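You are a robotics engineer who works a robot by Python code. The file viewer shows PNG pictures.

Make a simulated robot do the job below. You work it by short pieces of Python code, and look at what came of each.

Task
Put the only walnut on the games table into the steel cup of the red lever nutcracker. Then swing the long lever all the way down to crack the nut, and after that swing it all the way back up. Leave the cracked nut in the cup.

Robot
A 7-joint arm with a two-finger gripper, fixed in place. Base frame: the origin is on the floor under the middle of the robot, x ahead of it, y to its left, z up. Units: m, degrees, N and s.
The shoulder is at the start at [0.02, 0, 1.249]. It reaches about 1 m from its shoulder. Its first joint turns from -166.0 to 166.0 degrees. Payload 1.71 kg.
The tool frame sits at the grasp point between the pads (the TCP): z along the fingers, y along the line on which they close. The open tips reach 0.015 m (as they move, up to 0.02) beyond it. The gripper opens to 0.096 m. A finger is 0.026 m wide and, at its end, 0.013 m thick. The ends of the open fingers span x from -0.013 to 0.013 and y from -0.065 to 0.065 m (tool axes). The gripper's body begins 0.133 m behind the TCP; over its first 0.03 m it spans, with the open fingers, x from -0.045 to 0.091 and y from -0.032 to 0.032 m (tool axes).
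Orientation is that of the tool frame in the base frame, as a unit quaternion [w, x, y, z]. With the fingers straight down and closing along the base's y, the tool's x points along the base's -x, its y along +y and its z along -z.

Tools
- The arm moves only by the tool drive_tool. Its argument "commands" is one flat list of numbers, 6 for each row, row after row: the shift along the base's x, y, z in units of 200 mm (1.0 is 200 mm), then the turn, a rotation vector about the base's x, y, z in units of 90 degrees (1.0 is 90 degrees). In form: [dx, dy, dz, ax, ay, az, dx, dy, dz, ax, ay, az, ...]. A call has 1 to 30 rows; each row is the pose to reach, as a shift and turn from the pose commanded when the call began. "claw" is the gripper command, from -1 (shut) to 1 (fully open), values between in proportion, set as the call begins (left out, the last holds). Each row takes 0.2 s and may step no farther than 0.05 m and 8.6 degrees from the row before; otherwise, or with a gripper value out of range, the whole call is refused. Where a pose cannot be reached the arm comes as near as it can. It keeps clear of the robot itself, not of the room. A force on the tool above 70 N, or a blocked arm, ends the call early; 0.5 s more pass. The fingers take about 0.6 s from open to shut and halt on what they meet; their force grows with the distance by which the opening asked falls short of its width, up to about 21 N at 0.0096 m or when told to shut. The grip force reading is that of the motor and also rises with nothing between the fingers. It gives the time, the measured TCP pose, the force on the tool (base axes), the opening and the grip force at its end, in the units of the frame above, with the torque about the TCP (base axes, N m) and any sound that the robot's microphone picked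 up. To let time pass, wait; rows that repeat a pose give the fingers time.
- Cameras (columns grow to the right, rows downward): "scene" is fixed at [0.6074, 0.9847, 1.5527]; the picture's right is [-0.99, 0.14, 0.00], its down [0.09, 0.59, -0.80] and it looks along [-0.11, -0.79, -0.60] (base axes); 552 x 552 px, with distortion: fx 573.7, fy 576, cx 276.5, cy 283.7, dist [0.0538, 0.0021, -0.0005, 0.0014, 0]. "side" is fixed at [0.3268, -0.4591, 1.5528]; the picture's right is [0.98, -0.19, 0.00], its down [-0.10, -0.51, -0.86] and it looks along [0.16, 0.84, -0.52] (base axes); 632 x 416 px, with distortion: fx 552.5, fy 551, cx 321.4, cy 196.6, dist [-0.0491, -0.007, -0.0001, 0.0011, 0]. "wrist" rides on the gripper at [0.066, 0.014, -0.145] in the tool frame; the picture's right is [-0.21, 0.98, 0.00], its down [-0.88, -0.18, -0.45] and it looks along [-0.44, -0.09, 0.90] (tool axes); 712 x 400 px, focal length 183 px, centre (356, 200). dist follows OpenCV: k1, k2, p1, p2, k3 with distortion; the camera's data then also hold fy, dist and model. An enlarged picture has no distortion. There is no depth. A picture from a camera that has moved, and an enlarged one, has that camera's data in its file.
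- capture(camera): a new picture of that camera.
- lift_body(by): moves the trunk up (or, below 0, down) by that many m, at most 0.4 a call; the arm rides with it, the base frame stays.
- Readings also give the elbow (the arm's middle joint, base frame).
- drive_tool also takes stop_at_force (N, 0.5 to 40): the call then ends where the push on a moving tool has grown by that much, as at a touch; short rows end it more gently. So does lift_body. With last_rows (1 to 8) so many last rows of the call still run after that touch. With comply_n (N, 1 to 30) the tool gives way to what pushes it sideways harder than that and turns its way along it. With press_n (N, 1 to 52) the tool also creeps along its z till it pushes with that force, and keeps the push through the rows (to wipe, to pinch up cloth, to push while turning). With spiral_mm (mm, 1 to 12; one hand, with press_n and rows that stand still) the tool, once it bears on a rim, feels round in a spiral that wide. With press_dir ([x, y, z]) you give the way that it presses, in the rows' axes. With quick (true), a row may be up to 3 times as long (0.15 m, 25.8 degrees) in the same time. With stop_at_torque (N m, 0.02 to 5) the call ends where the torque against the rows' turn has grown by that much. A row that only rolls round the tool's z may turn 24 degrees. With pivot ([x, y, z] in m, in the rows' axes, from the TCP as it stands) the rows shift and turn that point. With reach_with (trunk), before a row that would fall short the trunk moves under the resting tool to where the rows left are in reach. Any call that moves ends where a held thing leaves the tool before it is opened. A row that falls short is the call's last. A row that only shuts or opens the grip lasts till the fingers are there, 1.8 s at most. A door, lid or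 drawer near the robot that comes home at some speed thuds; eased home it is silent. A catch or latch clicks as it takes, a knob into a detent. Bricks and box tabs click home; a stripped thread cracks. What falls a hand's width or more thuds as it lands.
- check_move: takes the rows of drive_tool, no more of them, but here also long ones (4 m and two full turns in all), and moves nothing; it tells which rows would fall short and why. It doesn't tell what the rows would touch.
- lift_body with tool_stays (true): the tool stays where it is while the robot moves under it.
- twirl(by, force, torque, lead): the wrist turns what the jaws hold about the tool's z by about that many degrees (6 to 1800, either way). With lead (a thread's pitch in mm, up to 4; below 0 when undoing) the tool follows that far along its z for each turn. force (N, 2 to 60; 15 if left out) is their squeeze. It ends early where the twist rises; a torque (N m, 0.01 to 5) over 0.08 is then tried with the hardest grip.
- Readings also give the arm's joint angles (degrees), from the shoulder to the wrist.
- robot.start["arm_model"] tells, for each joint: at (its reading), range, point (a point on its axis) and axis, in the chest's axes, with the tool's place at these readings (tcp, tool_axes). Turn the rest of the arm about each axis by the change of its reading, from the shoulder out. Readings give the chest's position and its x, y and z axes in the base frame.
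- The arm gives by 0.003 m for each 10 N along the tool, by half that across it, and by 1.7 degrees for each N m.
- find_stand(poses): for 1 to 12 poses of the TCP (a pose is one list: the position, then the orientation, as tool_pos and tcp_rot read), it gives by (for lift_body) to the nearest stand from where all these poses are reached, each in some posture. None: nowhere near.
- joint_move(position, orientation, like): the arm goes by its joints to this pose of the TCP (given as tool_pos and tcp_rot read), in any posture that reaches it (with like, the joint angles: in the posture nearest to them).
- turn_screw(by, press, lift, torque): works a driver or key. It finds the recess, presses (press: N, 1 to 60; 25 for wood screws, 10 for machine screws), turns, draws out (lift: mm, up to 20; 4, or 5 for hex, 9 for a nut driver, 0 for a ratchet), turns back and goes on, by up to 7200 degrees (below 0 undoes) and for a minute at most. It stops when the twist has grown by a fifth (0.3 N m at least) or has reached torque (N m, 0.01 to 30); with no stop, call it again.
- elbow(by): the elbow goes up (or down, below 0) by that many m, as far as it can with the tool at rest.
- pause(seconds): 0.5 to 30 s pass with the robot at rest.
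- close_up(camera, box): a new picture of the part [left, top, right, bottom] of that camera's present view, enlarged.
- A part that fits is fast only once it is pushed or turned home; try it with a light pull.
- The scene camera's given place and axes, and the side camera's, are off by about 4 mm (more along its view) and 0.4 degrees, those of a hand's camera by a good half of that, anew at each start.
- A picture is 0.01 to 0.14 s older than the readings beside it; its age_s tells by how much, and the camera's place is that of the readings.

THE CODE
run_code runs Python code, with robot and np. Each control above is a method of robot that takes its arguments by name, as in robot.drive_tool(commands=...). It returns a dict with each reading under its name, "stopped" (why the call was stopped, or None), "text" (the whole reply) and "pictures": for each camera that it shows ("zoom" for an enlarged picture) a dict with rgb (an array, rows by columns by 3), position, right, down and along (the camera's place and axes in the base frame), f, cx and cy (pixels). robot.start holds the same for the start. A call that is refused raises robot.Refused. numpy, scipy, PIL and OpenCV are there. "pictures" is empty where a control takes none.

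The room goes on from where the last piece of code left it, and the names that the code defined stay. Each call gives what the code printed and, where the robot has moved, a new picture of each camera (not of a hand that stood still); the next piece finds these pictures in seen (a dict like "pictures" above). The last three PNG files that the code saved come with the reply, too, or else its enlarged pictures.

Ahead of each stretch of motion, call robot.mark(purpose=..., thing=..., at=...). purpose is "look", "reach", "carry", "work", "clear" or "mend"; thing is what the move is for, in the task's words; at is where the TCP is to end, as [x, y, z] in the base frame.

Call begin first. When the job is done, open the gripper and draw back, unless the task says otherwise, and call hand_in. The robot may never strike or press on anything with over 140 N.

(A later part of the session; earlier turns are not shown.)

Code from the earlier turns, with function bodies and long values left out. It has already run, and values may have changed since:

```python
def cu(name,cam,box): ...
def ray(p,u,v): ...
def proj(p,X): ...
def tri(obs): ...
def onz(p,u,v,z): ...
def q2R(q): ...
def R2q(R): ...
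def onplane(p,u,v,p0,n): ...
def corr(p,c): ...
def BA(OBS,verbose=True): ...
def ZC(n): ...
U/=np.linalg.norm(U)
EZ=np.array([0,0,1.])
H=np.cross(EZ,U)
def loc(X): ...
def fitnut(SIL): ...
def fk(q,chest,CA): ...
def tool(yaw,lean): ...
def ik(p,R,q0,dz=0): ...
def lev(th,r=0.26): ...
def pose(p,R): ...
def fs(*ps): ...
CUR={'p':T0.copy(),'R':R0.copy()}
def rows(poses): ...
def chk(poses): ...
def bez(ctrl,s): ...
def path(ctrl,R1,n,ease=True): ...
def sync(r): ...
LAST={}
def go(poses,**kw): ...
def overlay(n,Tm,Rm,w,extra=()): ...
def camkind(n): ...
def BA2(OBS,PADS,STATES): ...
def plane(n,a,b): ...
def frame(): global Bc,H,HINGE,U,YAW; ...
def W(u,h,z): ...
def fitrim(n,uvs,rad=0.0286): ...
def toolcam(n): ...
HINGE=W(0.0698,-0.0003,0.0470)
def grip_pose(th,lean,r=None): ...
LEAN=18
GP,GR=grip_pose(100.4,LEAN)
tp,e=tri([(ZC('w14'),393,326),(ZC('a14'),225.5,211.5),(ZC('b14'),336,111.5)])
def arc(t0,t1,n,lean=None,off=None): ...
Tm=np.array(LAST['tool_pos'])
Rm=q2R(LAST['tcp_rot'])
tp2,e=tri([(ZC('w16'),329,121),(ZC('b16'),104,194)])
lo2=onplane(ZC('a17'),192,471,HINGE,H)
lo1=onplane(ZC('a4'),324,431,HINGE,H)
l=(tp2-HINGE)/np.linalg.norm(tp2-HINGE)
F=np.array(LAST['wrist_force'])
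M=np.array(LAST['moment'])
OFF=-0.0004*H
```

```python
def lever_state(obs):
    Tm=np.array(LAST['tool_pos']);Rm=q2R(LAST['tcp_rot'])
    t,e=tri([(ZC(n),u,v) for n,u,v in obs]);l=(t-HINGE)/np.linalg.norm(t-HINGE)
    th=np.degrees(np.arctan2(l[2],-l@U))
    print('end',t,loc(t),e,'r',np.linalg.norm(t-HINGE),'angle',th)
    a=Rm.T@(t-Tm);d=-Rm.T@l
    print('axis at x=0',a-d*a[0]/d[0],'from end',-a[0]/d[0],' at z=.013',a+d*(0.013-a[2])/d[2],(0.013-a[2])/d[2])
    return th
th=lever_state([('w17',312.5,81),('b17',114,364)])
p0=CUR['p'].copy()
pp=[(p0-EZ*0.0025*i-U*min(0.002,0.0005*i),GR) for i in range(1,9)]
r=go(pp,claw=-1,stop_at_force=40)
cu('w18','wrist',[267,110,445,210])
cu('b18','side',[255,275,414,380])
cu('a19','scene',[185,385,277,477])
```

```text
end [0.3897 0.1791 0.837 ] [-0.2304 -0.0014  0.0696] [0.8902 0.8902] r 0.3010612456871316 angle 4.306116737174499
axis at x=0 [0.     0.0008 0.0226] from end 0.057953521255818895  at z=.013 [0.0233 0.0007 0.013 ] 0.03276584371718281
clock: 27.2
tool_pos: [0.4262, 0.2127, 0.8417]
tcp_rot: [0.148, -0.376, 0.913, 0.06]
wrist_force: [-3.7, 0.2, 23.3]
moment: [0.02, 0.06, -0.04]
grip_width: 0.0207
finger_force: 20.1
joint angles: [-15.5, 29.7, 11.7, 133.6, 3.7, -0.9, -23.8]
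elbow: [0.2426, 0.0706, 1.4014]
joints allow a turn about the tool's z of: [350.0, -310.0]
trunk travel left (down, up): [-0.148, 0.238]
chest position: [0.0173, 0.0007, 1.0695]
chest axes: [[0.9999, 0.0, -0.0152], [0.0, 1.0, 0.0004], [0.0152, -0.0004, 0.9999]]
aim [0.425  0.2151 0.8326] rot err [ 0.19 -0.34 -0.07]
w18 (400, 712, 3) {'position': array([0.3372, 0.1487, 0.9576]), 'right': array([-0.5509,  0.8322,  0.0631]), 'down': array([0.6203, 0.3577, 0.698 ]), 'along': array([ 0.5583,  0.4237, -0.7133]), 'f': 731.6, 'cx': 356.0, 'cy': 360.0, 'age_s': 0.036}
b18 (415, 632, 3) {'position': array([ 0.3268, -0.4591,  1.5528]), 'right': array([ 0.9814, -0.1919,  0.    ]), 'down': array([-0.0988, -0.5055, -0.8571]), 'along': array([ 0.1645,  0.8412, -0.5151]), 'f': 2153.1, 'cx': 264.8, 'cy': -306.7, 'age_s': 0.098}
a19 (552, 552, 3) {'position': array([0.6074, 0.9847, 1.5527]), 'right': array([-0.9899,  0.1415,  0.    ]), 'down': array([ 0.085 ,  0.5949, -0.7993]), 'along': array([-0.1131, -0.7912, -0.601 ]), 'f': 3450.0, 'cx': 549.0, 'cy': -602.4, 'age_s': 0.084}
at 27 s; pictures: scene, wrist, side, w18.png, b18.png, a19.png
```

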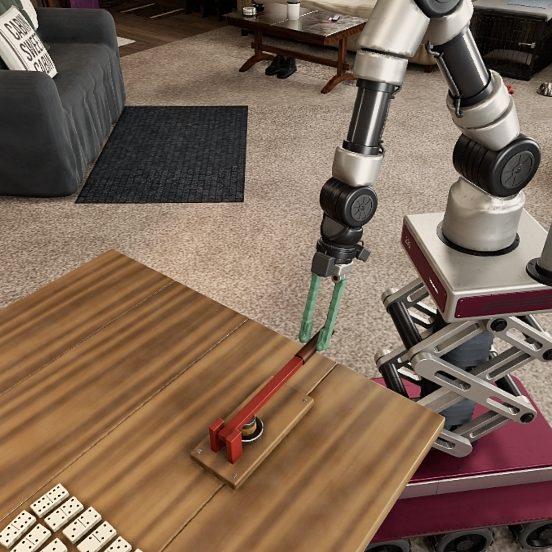

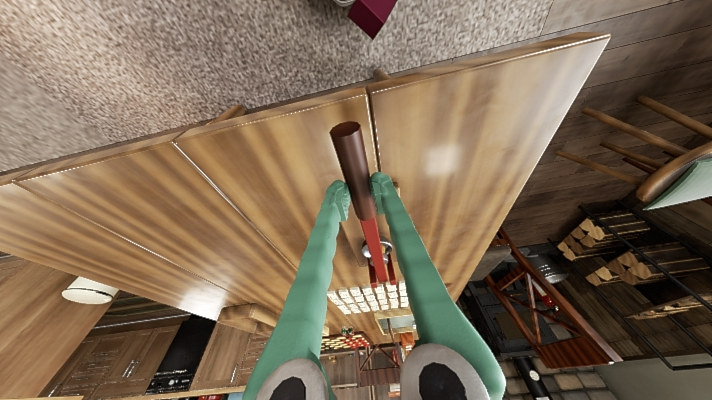

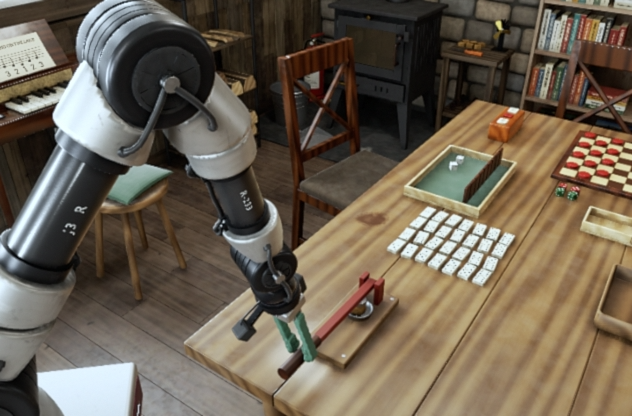

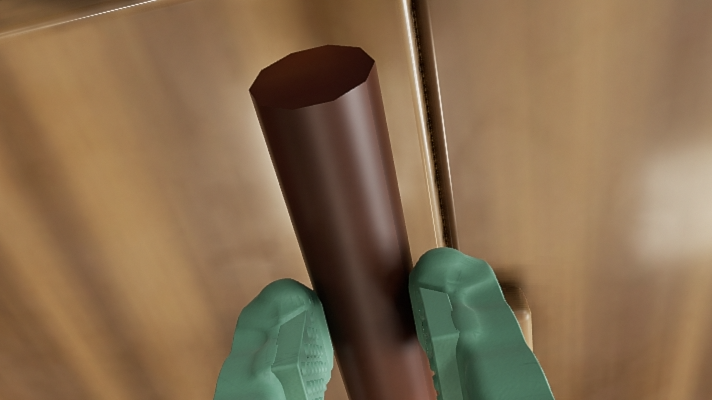

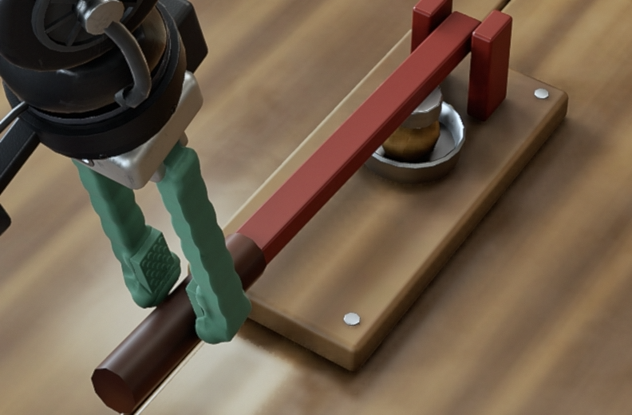

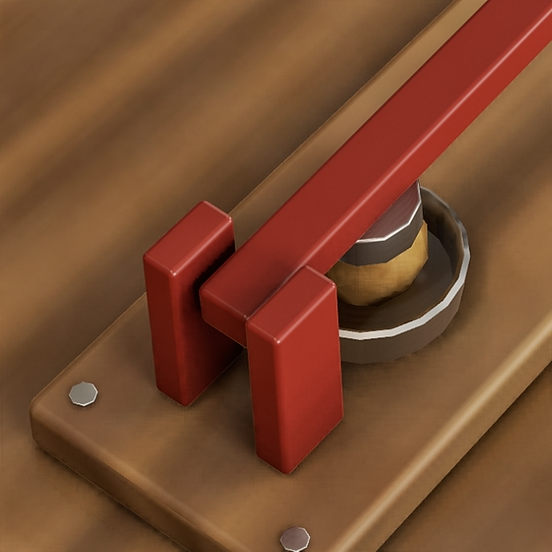

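```python
th=lever_state([('w18',312.5,77),('b18',113.5,391)])
p0=CUR['p'].copy()
pp=[(p0-EZ*0.0025*i,GR) for i in range(1,9)]
r=go(pp,stop_at_force=26)
cu('w19','wrist',[267,110,445,210])
cu('b19','side',[255,285,414,390])
cu('a20','scene',[185,385,277,477])
```

```text
end [0.388  0.1782 0.8206] [-0.2323 -0.0008  0.0533] [0.1999 0.1999] r 0.30212616210878357 angle 1.1897841205843487
axis at x=0 [0.     0.0026 0.0235] from end 0.05881428071222969  at z=.013 [0.0295 0.0025 0.013 ] 0.02747917315221101
clock: 28.6
tool_pos: [0.4258, 0.2145, 0.8317]
tcp_rot: [0.15, -0.376, 0.913, 0.06]
wrist_force: [-4.2, 1.4, 2.1]
moment: [0.01, -0.01, -0.07]
grip_width: 0.021
finger_force: 20.7
joint angles: [-15.5, 31.0, 11.7, 134.0, 3.5, -2.7, -23.9]
elbow: [0.2501, 0.0709, 1.3944]
joints allow a turn about the tool's z of: [280.0, -240.0]
trunk travel left (down, up): [-0.148, 0.238]
chest position: [0.0173, 0.0006, 1.0693]
chest axes: [[0.9999, 0.0, -0.0162], [0.0, 1.0, 0.0], [0.0162, 0.0, 0.9999]]
stops so far: 1, the hardest at 98 N
stopped in row 5: the force on the tool passed its limit at 98 N (the readings are from after the stop); the commanded pose is now the measured one
aim [0.425  0.2151 0.8126] rot err [ 0.28 -0.54 -0.09]
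w19 (400, 712, 3) {'position': array([0.3385, 0.1476, 0.948 ]), 'right': array([-0.5511,  0.8319,  0.0654]), 'down': array([0.6197, 0.3554, 0.6997]), 'along': array([ 0.5589,  0.4261, -0.7115]), 'f': 731.6, 'cx': 356.0, 'cy': 360.0, 'age_s': 0.044}
b19 (415, 632, 3) {'position': array([ 0.3268, -0.4591,  1.5528]), 'right': array([ 0.9814, -0.1919,  0.    ]), 'down': array([-0.0988, -0.5055, -0.8571]), 'along': array([ 0.1645,  0.8412, -0.5151]), 'f': 2149.5, 'cx': 264.9, 'cy': -345.3, 'age_s': 0.107}
a20 (552, 552, 3) {'position': array([0.6074, 0.9847, 1.5527]), 'right': array([-0.9899,  0.1415,  0.    ]), 'down': array([ 0.085 ,  0.5949, -0.7993]), 'along': array([-0.1131, -0.7912, -0.601 ]), 'f': 3450.0, 'cx': 549.0, 'cy': -602.4, 'age_s': 0.092}
at 29 s; hardest force stop 98 N; pictures: scene, wrist, side, w19.png, b19.png, a20.png
```

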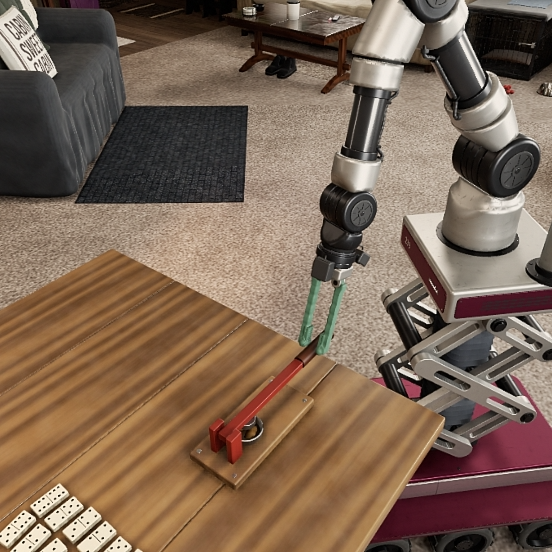

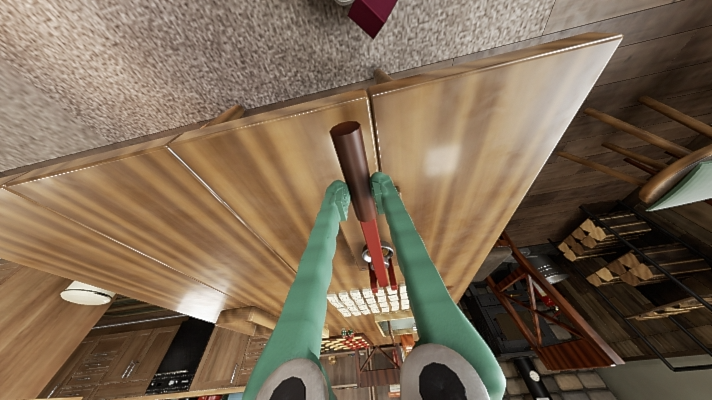

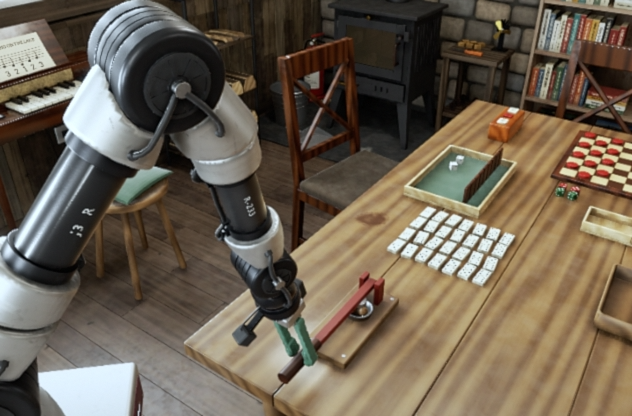

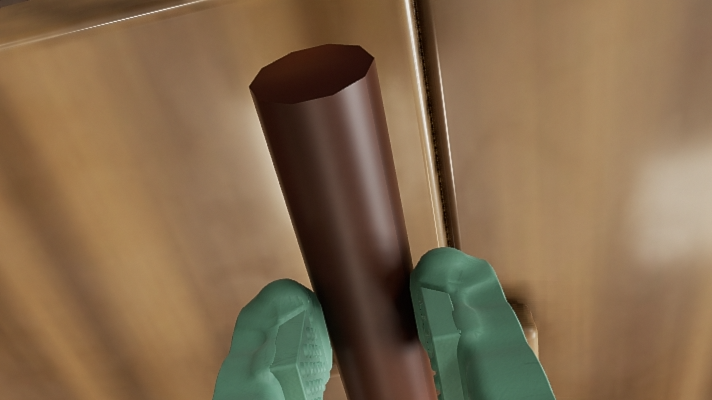

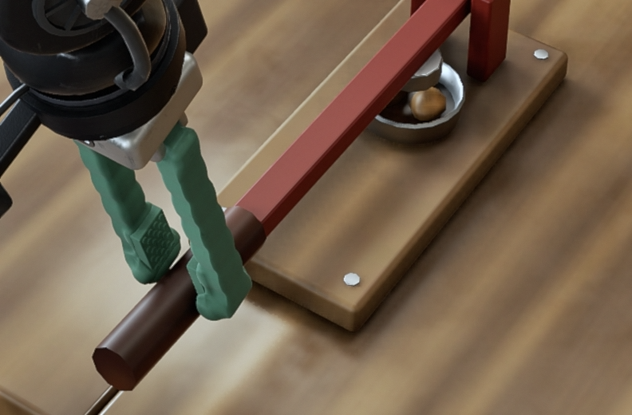

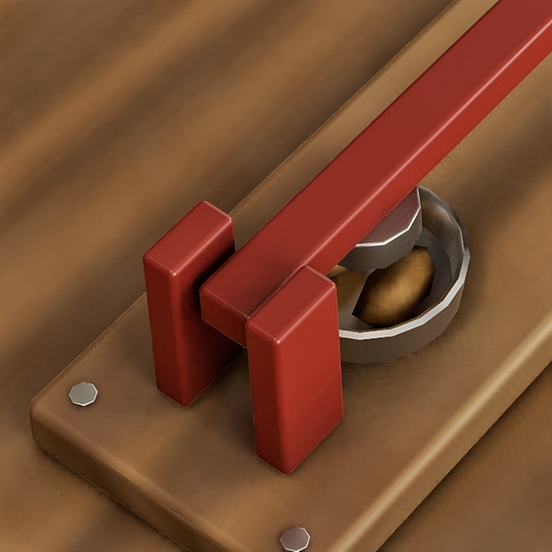

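```python
th=lever_state([('w19',312,74),('b19',113.5,369)])
p0=CUR['p'].copy();Rc=CUR['R'].copy()
pp=[(p0+lev(th-0.5*i,0.25)-lev(th,0.25)+H*min(0.001,0.0003*i),Rc) for i in range(1,17)]
r=go(pp,stop_at_force=7)
cu('w20','wrist',[267,110,445,210])
cu('b20','side',[255,295,414,400])
cu('a21','scene',[185,385,277,477])
```

```text
end [0.388  0.1767 0.812 ] [-0.2334 -0.0019  0.0447] [0.5445 0.5445] r 0.3032129316314425 angle -0.440518230066944
axis at x=0 [0.     0.0002 0.0203] from end 0.05998235217958317  at z=.013 [0.0222 0.0001 0.013 ] 0.03660628729260157
clock: 29.7
tool_pos: [0.4258, 0.2145, 0.8317]
tcp_rot: [0.15, -0.376, 0.913, 0.06]
wrist_force: [-1.2, 0.7, 3.8]
moment: [0.0, -0.03, -0.02]
grip_width: 0.021
finger_force: 21.0
joint angles: [-15.4, 31.0, 11.8, 134.1, 3.5, -2.9, -23.8]
elbow: [0.248, 0.0701, 1.3931]
joints allow a turn about the tool's z of: [280.0, -240.0]
trunk travel left (down, up): [-0.148, 0.238]
chest position: [0.0176, 0.0006, 1.0694]
chest axes: [[0.9999, 0.0, -0.0164], [0.0, 1.0, -0.0001], [0.0164, 0.0001, 0.9999]]
stops so far: 1, the hardest at 98 N
stopped in row 3: the force on the tool changed by as much as was asked; the commanded pose now lies on the row's line, as far along as the tool got
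aim [0.427  0.2171 0.7969] rot err [0. 0. 0.]
w20 (400, 712, 3) {'position': array([0.3384, 0.1475, 0.9479]), 'right': array([-0.5512,  0.8318,  0.0658]), 'down': array([0.6192, 0.3549, 0.7005]), 'along': array([ 0.5593,  0.4269, -0.7107]), 'f': 731.6, 'cx': 356.0, 'cy': 360.0, 'age_s': 0.031}
b20 (415, 632, 3) {'position': array([ 0.3268, -0.4591,  1.5528]), 'right': array([ 0.9814, -0.1919,  0.    ]), 'down': array([-0.0988, -0.5055, -0.8571]), 'along': array([ 0.1645,  0.8412, -0.5151]), 'f': 2145.9, 'cx': 265.0, 'cy': -383.8, 'age_s': 0.06}
a21 (552, 552, 3) {'position': array([0.6074, 0.9847, 1.5527]), 'right': array([-0.9899,  0.1415,  0.    ]), 'down': array([ 0.085 ,  0.5949, -0.7993]), 'along': array([-0.1131, -0.7912, -0.601 ]), 'f': 3450.0, 'cx': 549.0, 'cy': -602.4, 'age_s': 0.045}
at 30 s; pictures: scene, wrist, side, w20.png, b20.png, a21.png
```

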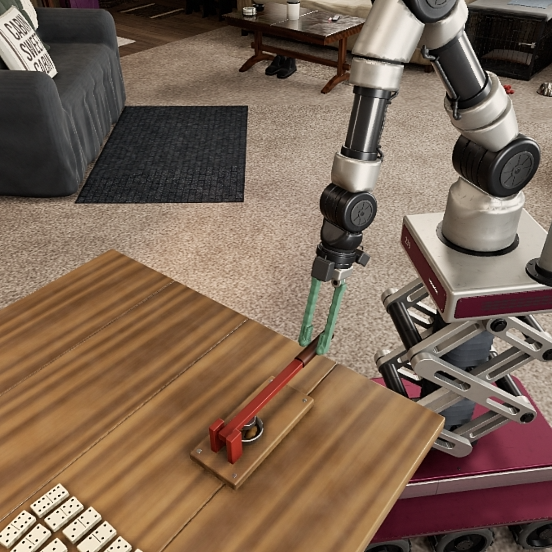

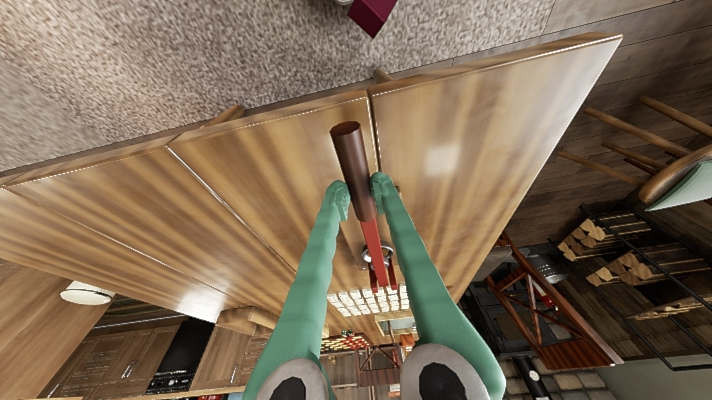

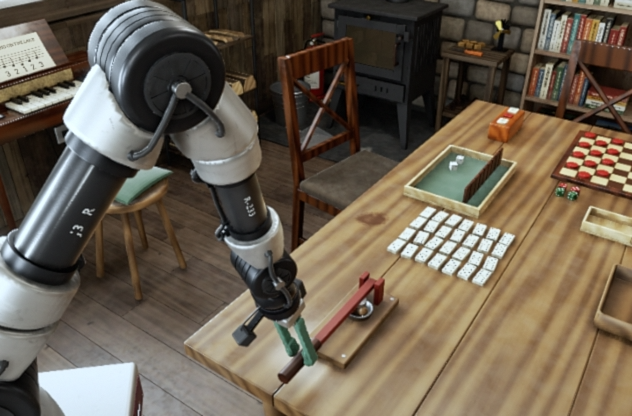

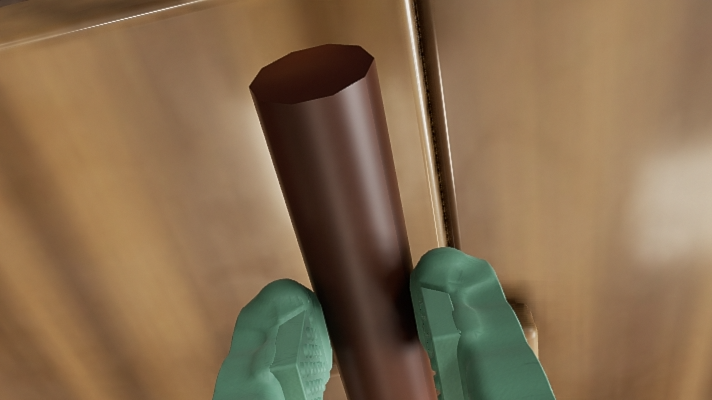

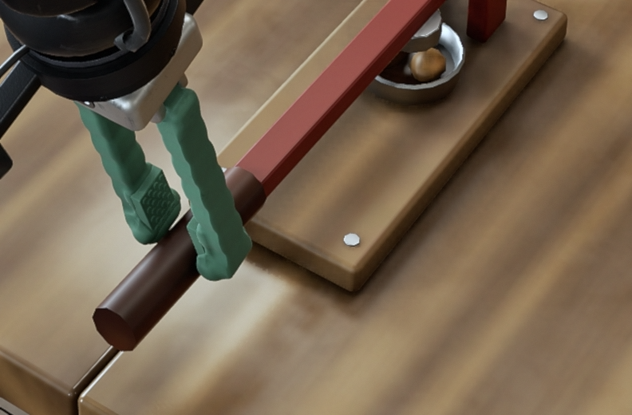

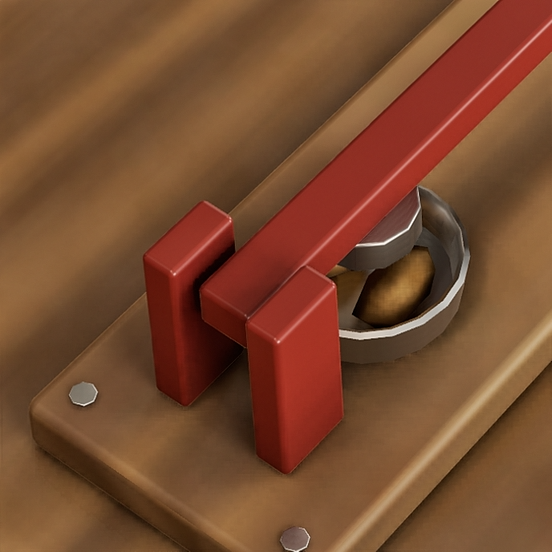

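```python
p1=CUR['p']-0.0102*EZ-0.008*U+0.0005*H
robot.mark(purpose='reach',thing='long lever of the nutcracker',at=[float(x) for x in p1])
r=go(path([p1],GR,3),claw=-0.36)
cu('w21','wrist',[267,110,445,210])
cu('b21','side',[255,295,414,400])
cu('a22','scene',[270,295,362,387])
```

```text
clock: 30.7
tool_pos: [0.4193, 0.21, 0.8216]
tcp_rot: [0.142, -0.377, 0.913, 0.06]
wrist_force: [0.0, 0.2, 0.2]
moment: [0.01, 0.0, 0.01]
grip_width: 0.0305
finger_force: 0.1
joint angles: [-15.4, 32.2, 11.5, 134.8, 3.3, -4.1, -24.0]
elbow: [0.2573, 0.0743, 1.3936]
joints allow a turn about the tool's z of: [280.0, -240.0]
trunk travel left (down, up): [-0.148, 0.238]
chest position: [0.0176, 0.0007, 1.0695]
chest axes: [[0.9999, 0.0, -0.0165], [0.0, 1.0, -0.0002], [0.0165, 0.0002, 0.9999]]
stops so far: 1, the hardest at 98 N
aim [0.4198 0.2092 0.8215] rot err [-0.08  0.29  0.07]
w21 (400, 712, 3) {'position': array([0.3339, 0.144 , 0.9388]), 'right': array([-0.5499,  0.8327,  0.0653]), 'down': array([0.6271, 0.3601, 0.6907]), 'along': array([ 0.5516,  0.4208, -0.7202]), 'f': 731.6, 'cx': 356.0, 'cy': 360.0, 'age_s': 0.041}
b21 (415, 632, 3) {'position': array([ 0.3268, -0.4591,  1.5528]), 'right': array([ 0.9814, -0.1919,  0.    ]), 'down': array([-0.0988, -0.5055, -0.8571]), 'along': array([ 0.1645,  0.8412, -0.5151]), 'f': 2145.9, 'cx': 265.0, 'cy': -383.8, 'age_s': 0.103}
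a22 (552, 552, 3) {'position': array([0.6074, 0.9847, 1.5527]), 'right': array([-0.9899,  0.1415,  0.    ]), 'down': array([ 0.085 ,  0.5949, -0.7993]), 'along': array([-0.1131, -0.7912, -0.601 ]), 'f': 3447.0, 'cx': 38.9, 'cy': -66.7, 'age_s': 0.089}
at 31 s; pictures: scene, wrist, side, w21.png, b21.png, a22.png
```

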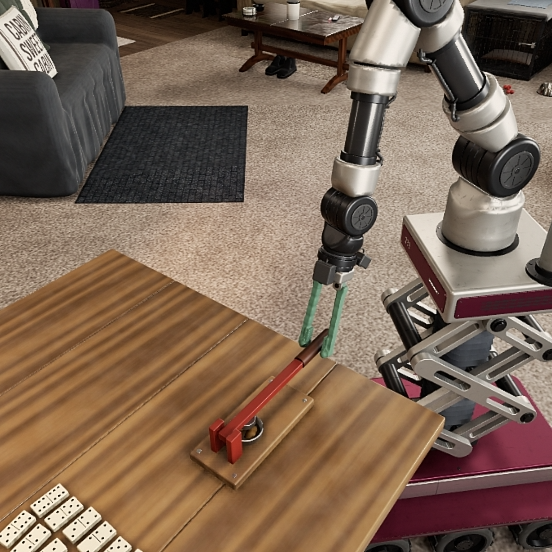

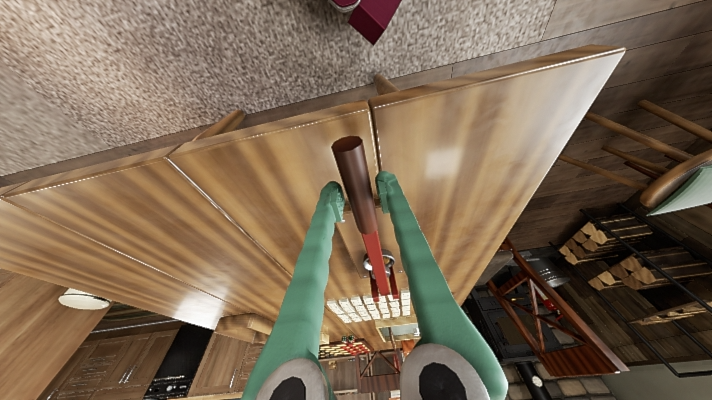

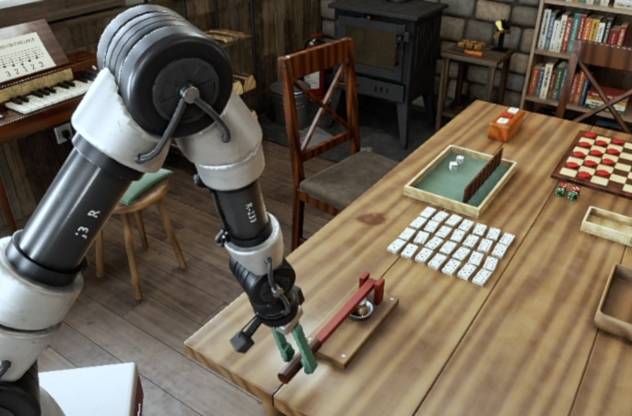

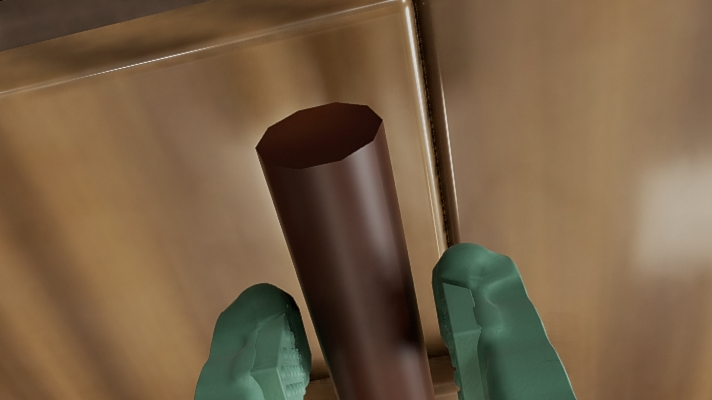

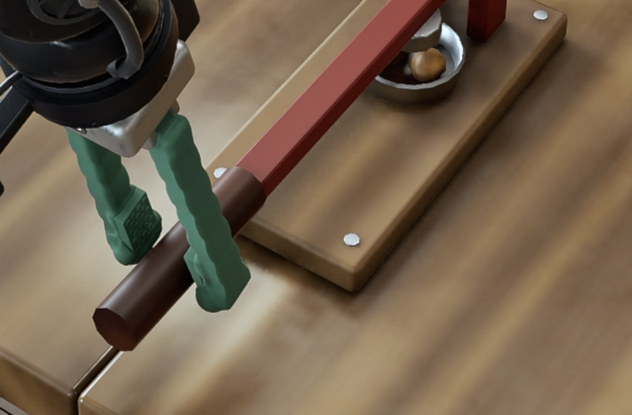

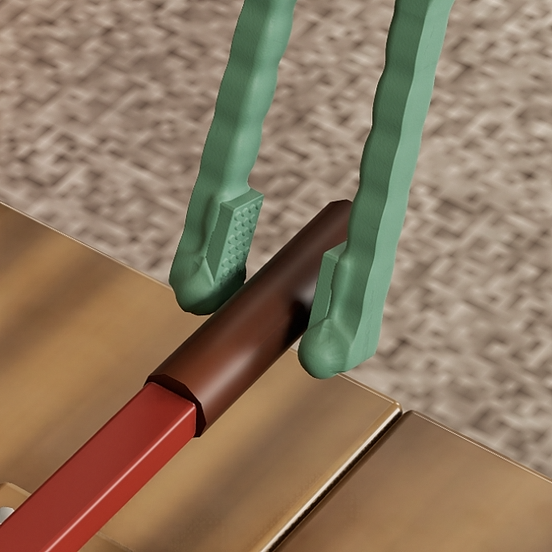

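```python
th=lever_state([('w21',319.5,135.5),('b21',113.5,330)])
Tm=np.array(LAST['tool_pos']);Rm=q2R(LAST['tcp_rot'])
r=go([(p1,GR)],claw=-0.68)
assert r['grip_width']>0.022
PIV=np.array([-0.004,0,0.0115])
pv=CUR['p']+GR@PIV-HINGE
RG=np.hypot(pv@U,pv[2]);th0=np.degrees(np.arctan2(pv[2],-pv@U));OFF=(pv@H)*H;print(RG,th0,pv@H)
robot.mark(purpose='work',thing='long lever of the nutcracker, swung all the way back up',at=[float(x) for x in grip_pose(100.4,LEAN)[0]])
r=go(arc(th0,58,13))
cu('w22','wrist',[267,130,445,230])
cu('b22','side',[290,190,423,278])
cu('a23','scene',[195,380,287,472])
```

```text
end [0.3878 0.1769 0.8115] [-0.2334 -0.0016  0.0441] [0.5663 0.5663] r 0.3031815626215987 angle -0.5458913975198559
axis at x=0 [ 0.     -0.0011  0.0102] from end 0.04879806226314034  at z=.013 [-0.0092 -0.0011  0.013 ] 0.05842016912295019
clock: 31.3
tool_pos: [0.4196, 0.2095, 0.8216]
tcp_rot: [0.142, -0.376, 0.914, 0.06]
wrist_force: [1.1, -0.9, 0.1]
mean force: [-0.08, -0.08, 0.15]
moment: [-0.04, -0.01, -0.04]
grip_width: 0.024
finger_force: 15.1
joint angles: [-15.2, 32.2, 11.6, 134.8, 3.3, -4.0, -24.0]
elbow: [0.2586, 0.0711, 1.3902]
joints allow a turn about the tool's z of: [280.0, -240.0]
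trunk travel left (down, up): [-0.148, 0.238]
chest position: [0.0178, 0.0006, 1.0695]
chest axes: [[0.9999, 0.0, -0.0166], [0.0, 1.0, -0.0001], [0.0166, 0.0001, 0.9999]]
stops so far: 1, the hardest at 98 N
aim [0.4198 0.2092 0.8215] rot err [-0.07  0.31 -0.08]
0.2503378541550701 -0.5834894291435069 -0.0009357916228650696
clock: 34.3
tool_pos: [0.5038, 0.2913, 1.0366]
tcp_rot: [0.141, -0.376, 0.914, 0.06]
wrist_force: [-0.6, 2.2, -4.8]
moment: [-0.01, 0.05, 0.01]
grip_width: 0.024
finger_force: 15.7
joint angles: [-20.8, 19.1, 11.7, 103.9, -0.1, 39.5, -13.6]
elbow: [0.1738, 0.0688, 1.4351]
joints allow a turn about the tool's z of: [240.0, -210.0]
trunk travel left (down, up): [-0.148, 0.238]
chest position: [0.0182, 0.0011, 1.069]
chest axes: [[0.9999, 0.0, -0.0168], [0.0, 1.0, -0.0003], [0.0168, 0.0003, 0.9999]]
stops so far: 1, the hardest at 98 N
aim [0.5032 0.2922 1.0363] rot err [-0.12  0.41 -0.07]
w22 (400, 712, 3) {'position': array([0.4186, 0.2268, 1.154 ]), 'right': array([-0.5507,  0.8319,  0.0672]), 'down': array([0.6302, 0.3616, 0.6871]), 'along': array([ 0.5474,  0.4208, -0.7234]), 'f': 731.6, 'cx': 356.0, 'cy': 280.0, 'age_s': 0.029}
b22 (415, 632, 3) {'position': array([ 0.3268, -0.4591,  1.5528]), 'right': array([ 0.9814, -0.1919,  0.    ]), 'down': array([-0.0988, -0.5055, -0.8571]), 'along': array([ 0.1645,  0.8412, -0.5151]), 'f': 2591.4, 'cx': 150.9, 'cy': 30.9, 'age_s': 0.091}
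a23 (552, 552, 3) {'position': array([0.6074, 0.9847, 1.5527]), 'right': array([-0.9899,  0.1415,  0.    ]), 'down': array([ 0.085 ,  0.5949, -0.7993]), 'along': array([-0.1131, -0.7912, -0.601 ]), 'f': 3447.0, 'cx': 489.0, 'cy': -572.3, 'age_s': 0.077}
at 34 s; pictures: scene, wrist, side, w22.png, b22.png, a23.png
```

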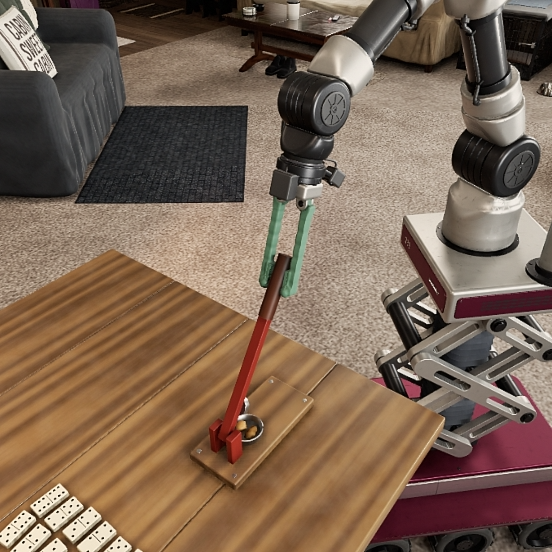

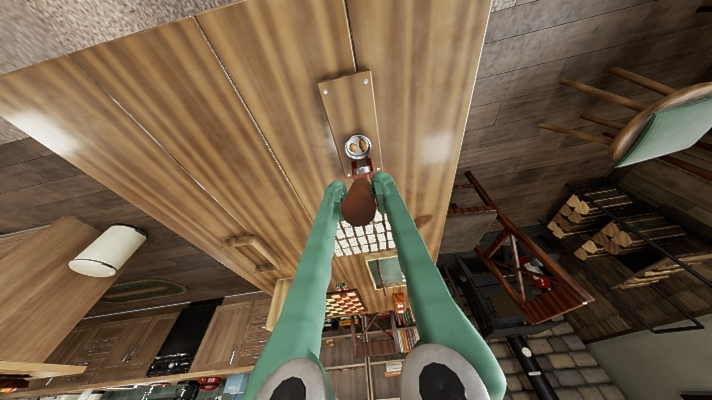

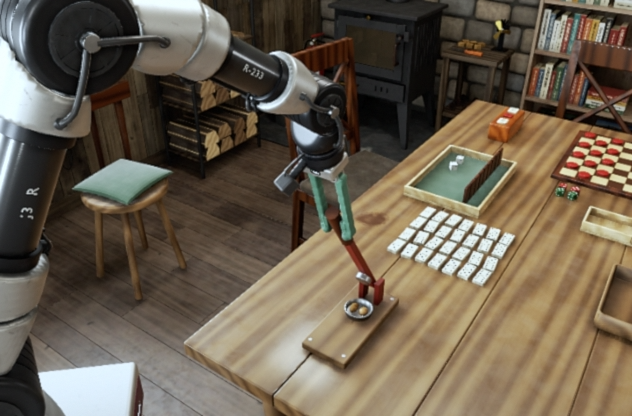

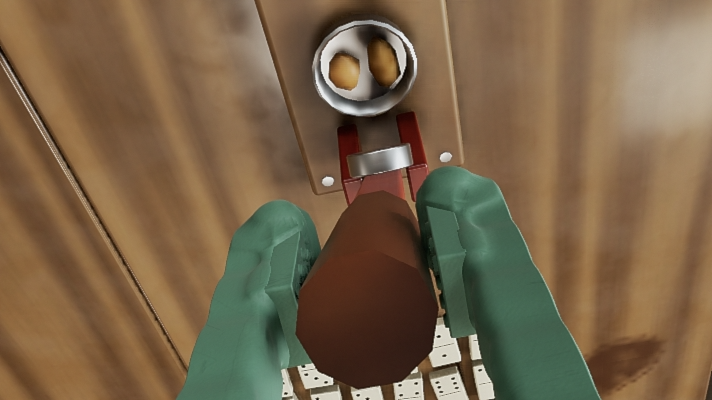

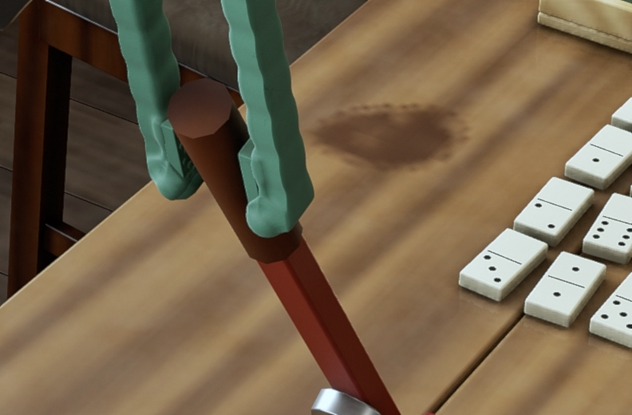

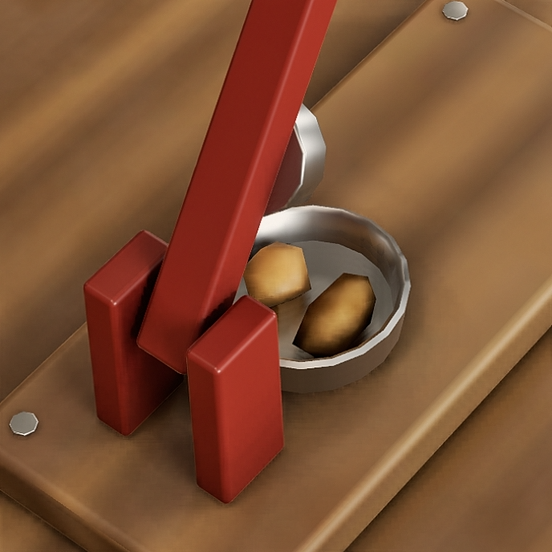

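```python
th=lever_state([('w22',367,319),('b22',200,108)])
lag=58-th
RG-=0.001
r=go(arc(58,97+lag,9))
if not r['stopped']:
    r=go([(grip_pose(97+lag+0.75*i,LEAN)[0]+OFF,GR) for i in range(1,8)],stop_at_force=4)
cu('w23','wrist',[267,165,445,265])
cu('a24','scene',[146,270,238,362])
cu('b23','side',[338,125,444,195])
```

```text
end [0.4905 0.2788 1.0688] [-0.0887 -0.0018  0.3015] [0.3139 0.3139] r 0.29979872602559887 angle 58.0897078907706
axis at x=0 [ 0.      0.0006 -0.0063] from end 0.030930932440704443  at z=.013 [-0.0049  0.0007  0.013 ] 0.050819140041143476
clock: 36.4
tool_pos: [0.6161, 0.406, 1.0739]
tcp_rot: [0.139, -0.376, 0.914, 0.059]
wrist_force: [-2.3, 0.8, -3.8]
moment: [-0.05, 0.08, 0.06]
grip_width: 0.024
finger_force: 15.9
joint angles: [-29.1, 40.5, 9.7, 60.4, -4.3, 61.5, -7.9]
elbow: [0.2733, 0.1477, 1.3521]
joints allow a turn about the tool's z of: [200.0, -180.0]
trunk travel left (down, up): [-0.148, 0.238]
chest position: [0.0184, 0.0013, 1.069]
chest axes: [[0.9999, 0.0, -0.0169], [0.0, 1.0, -0.0005], [0.0169, 0.0005, 0.9999]]
stops so far: 1, the hardest at 98 N
aim [0.6186 0.4068 1.0716] rot err [-0.31  0.58 -0.07]
clock: 38.1
tool_pos: [0.6288, 0.4154, 1.0706]
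tcp_rot: [0.139, -0.377, 0.914, 0.059]
wrist_force: [-2.6, 2.4, -3.3]
moment: [-0.05, 0.01, 0.01]
grip_width: 0.024
finger_force: 15.6
joint angles: [-29.8, 43.4, 9.5, 55.4, -4.6, 63.7, -7.8]
elbow: [0.2824, 0.1579, 1.3374]
joints allow a turn about the tool's z of: [200.0, -180.0]
trunk travel left (down, up): [-0.148, 0.238]
chest position: [0.0182, 0.0011, 1.069]
chest axes: [[0.9999, 0.0, -0.0167], [0.0, 1.0, -0.0004], [0.0167, 0.0004, 0.9999]]
stops so far: 1, the hardest at 98 N
stopped in row 6: the force on the tool changed by as much as was asked; the commanded pose now lies on the row's line, as far along as the tool got
aim [0.6346 0.4227 1.0678] rot err [-0.32  0.57  0.03]
w23 (400, 712, 3) {'position': array([0.5413, 0.3499, 1.188 ]), 'right': array([-0.5503,  0.8324,  0.0661]), 'down': array([0.6319, 0.3634, 0.6845]), 'along': array([ 0.5458,  0.4185, -0.726 ]), 'f': 731.6, 'cx': 356.0, 'cy': 140.0, 'age_s': 0.04}
a24 (552, 552, 3) {'position': array([0.6074, 0.9847, 1.5527]), 'right': array([-0.9899,  0.1415,  0.    ]), 'down': array([ 0.085 ,  0.5949, -0.7993]), 'along': array([-0.1131, -0.7912, -0.601 ]), 'f': 3450.0, 'cx': 783.2, 'cy': 82.6, 'age_s': 0.055}
b23 (415, 632, 3) {'position': array([ 0.3268, -0.4591,  1.5528]), 'right': array([ 0.9814, -0.1919,  0.    ]), 'down': array([-0.0988, -0.5055, -0.8571]), 'along': array([ 0.1645,  0.8412, -0.5151]), 'f': 3258.0, 'cx': -95.4, 'cy': 424.2, 'age_s': 0.069}
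at 38 s; pictures: scene, wrist, side, w23.png, a24.png, b23.png
```

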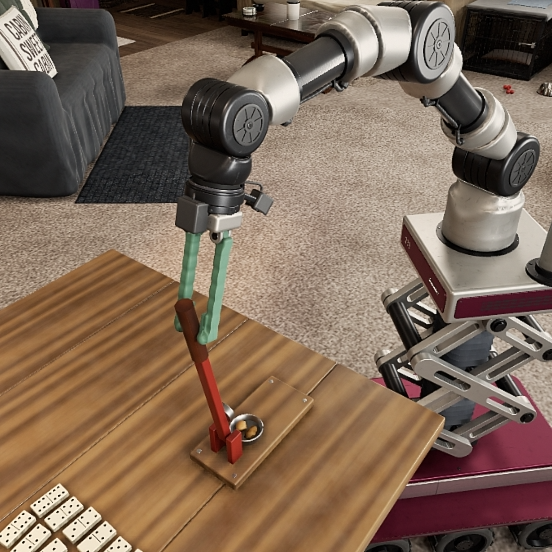

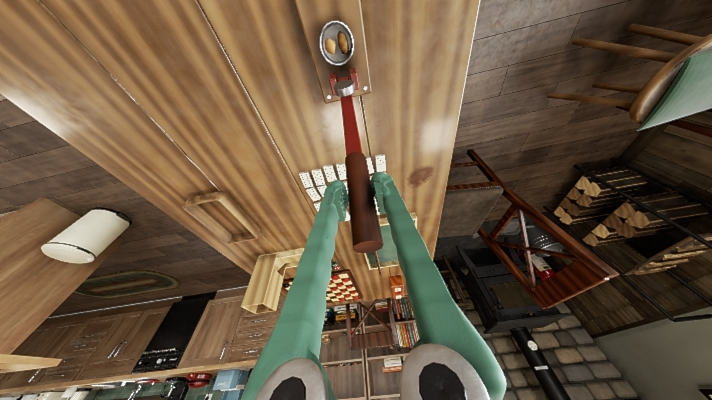

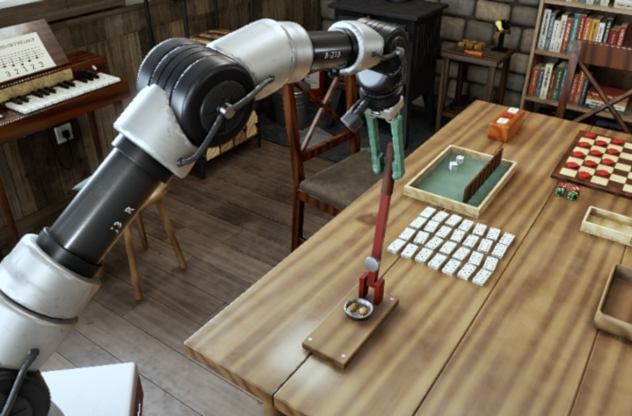

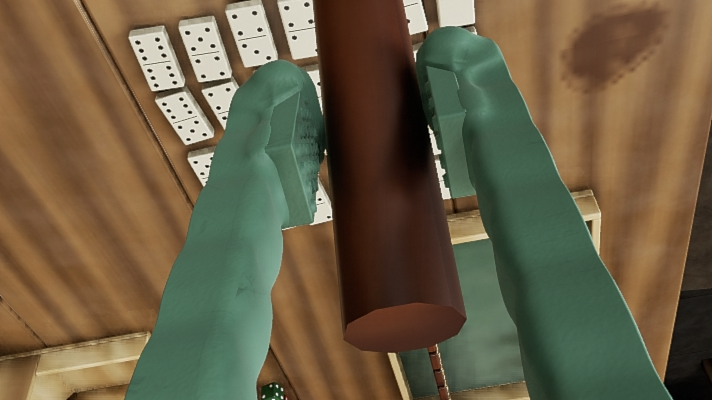

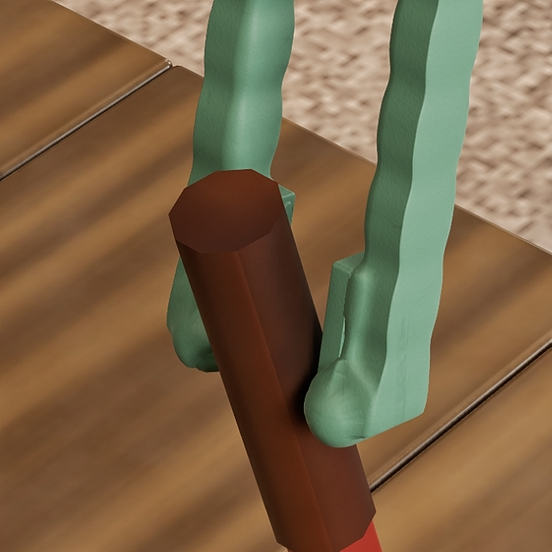

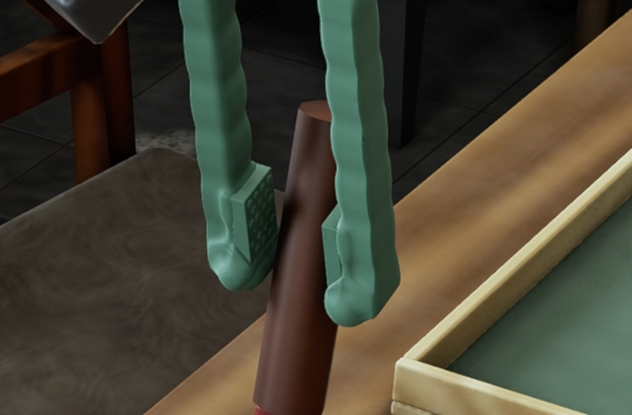

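```python
END=CUR['p']-0.14*U+0.07*EZ
robot.mark(purpose='clear',thing='long lever of the nutcracker',at=[float(x) for x in END])
pp=[(CUR['p'].copy(),CUR['R'].copy())]+path([CUR['p']-0.06*U+0.02*EZ,END],GR,7)
r=go(pp,claw=1)
cu('a25','scene',[140,285,350,495])
cu('a26','scene',[146,270,238,362])
cu('b24','side',[318,262,424,332])
```

```text
clock: 40.6
tool_pos: [0.529, 0.3159, 1.1388]
tcp_rot: [0.149, -0.375, 0.913, 0.059]
wrist_force: [0.0, -0.3, -0.1]
moment: [0.0, 0.0, -0.01]
grip_width: 0.0959
finger_force: 0.0
joint angles: [-22.4, 18.6, 11.8, 86.4, -0.8, 56.5, -11.5]
elbow: [0.1695, 0.0718, 1.4427]
joints allow a turn about the tool's z of: [200.0, -200.0]
trunk travel left (down, up): [-0.148, 0.238]
chest position: [0.0181, 0.0008, 1.069]
chest axes: [[0.9999, 0.0, -0.0167], [0.0, 1.0, -0.0001], [0.0167, 0.0001, 0.9999]]
stops so far: 1, the hardest at 98 N
aim [0.5295 0.3167 1.1406] rot err [ 0.15 -0.48 -0.2 ]
a25 (552, 552, 3) {'position': array([0.6074, 0.9847, 1.5527]), 'right': array([-0.9899,  0.1415,  0.    ]), 'down': array([ 0.085 ,  0.5949, -0.7993]), 'along': array([-0.1131, -0.7912, -0.601 ]), 'f': 1511.3, 'cx': 358.6, 'cy': -1.1, 'age_s': 0.08}
a26 (552, 552, 3) {'position': array([0.6074, 0.9847, 1.5527]), 'right': array([-0.9899,  0.1415,  0.    ]), 'down': array([ 0.085 ,  0.5949, -0.7993]), 'along': array([-0.1131, -0.7912, -0.601 ]), 'f': 3450.0, 'cx': 783.2, 'cy': 82.6, 'age_s': 0.08}
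b24 (415, 632, 3) {'position': array([ 0.3268, -0.4591,  1.5528]), 'right': array([ 0.9814, -0.1919,  0.    ]), 'down': array([-0.0988, -0.5055, -0.8571]), 'along': array([ 0.1645,  0.8412, -0.5151]), 'f': 3237.6, 'cx': 24.1, 'cy': -384.5, 'age_s': 0.094}
at 41 s; pictures: scene, wrist, side, a25.png, a26.png, b24.png
```

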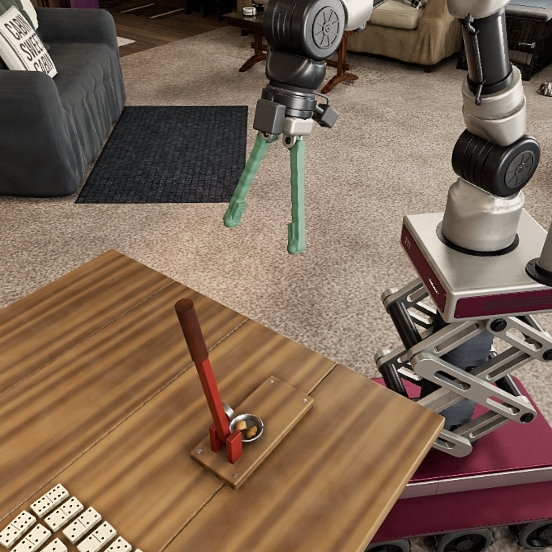

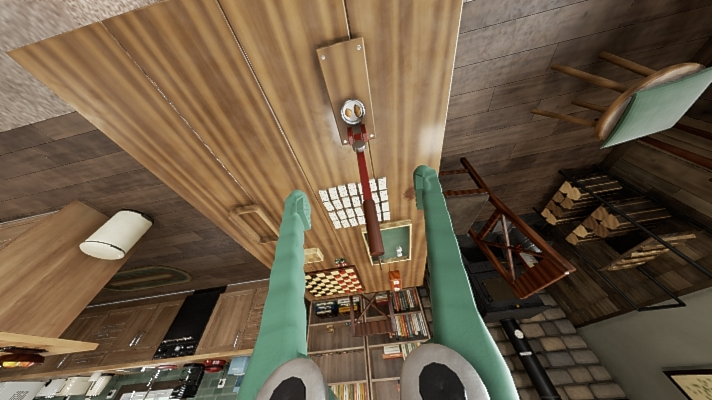

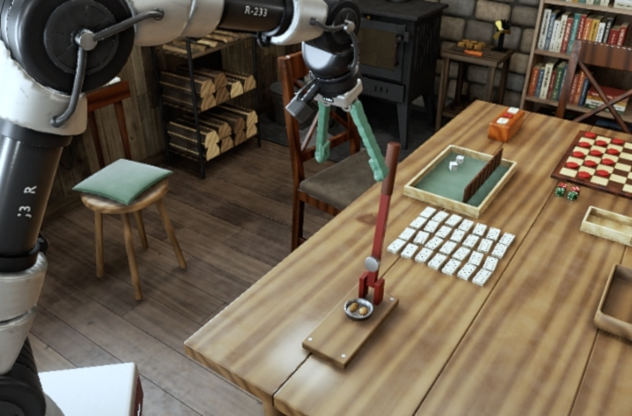

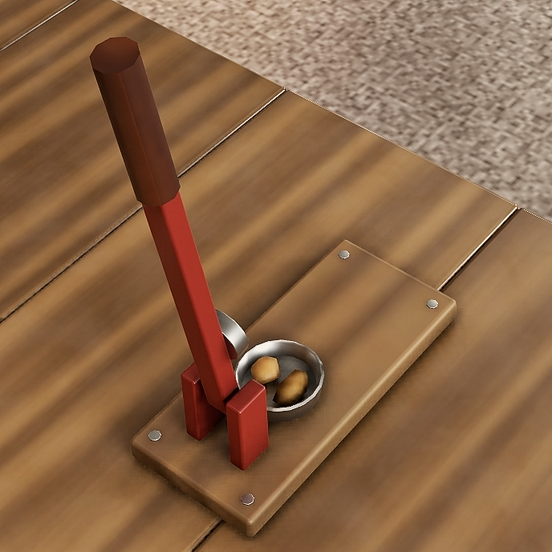

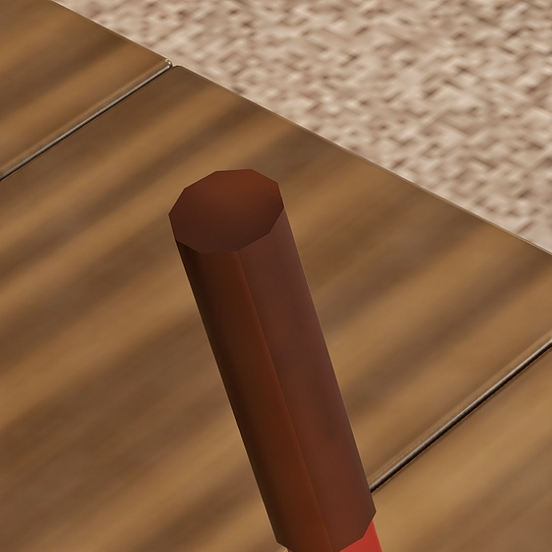

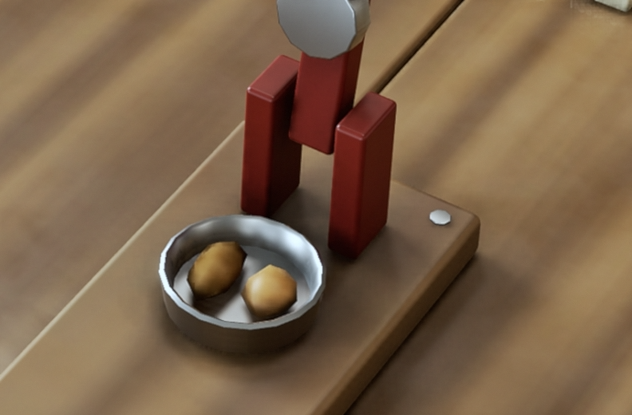

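Request:
hand_in()

```text
Handed in.
```

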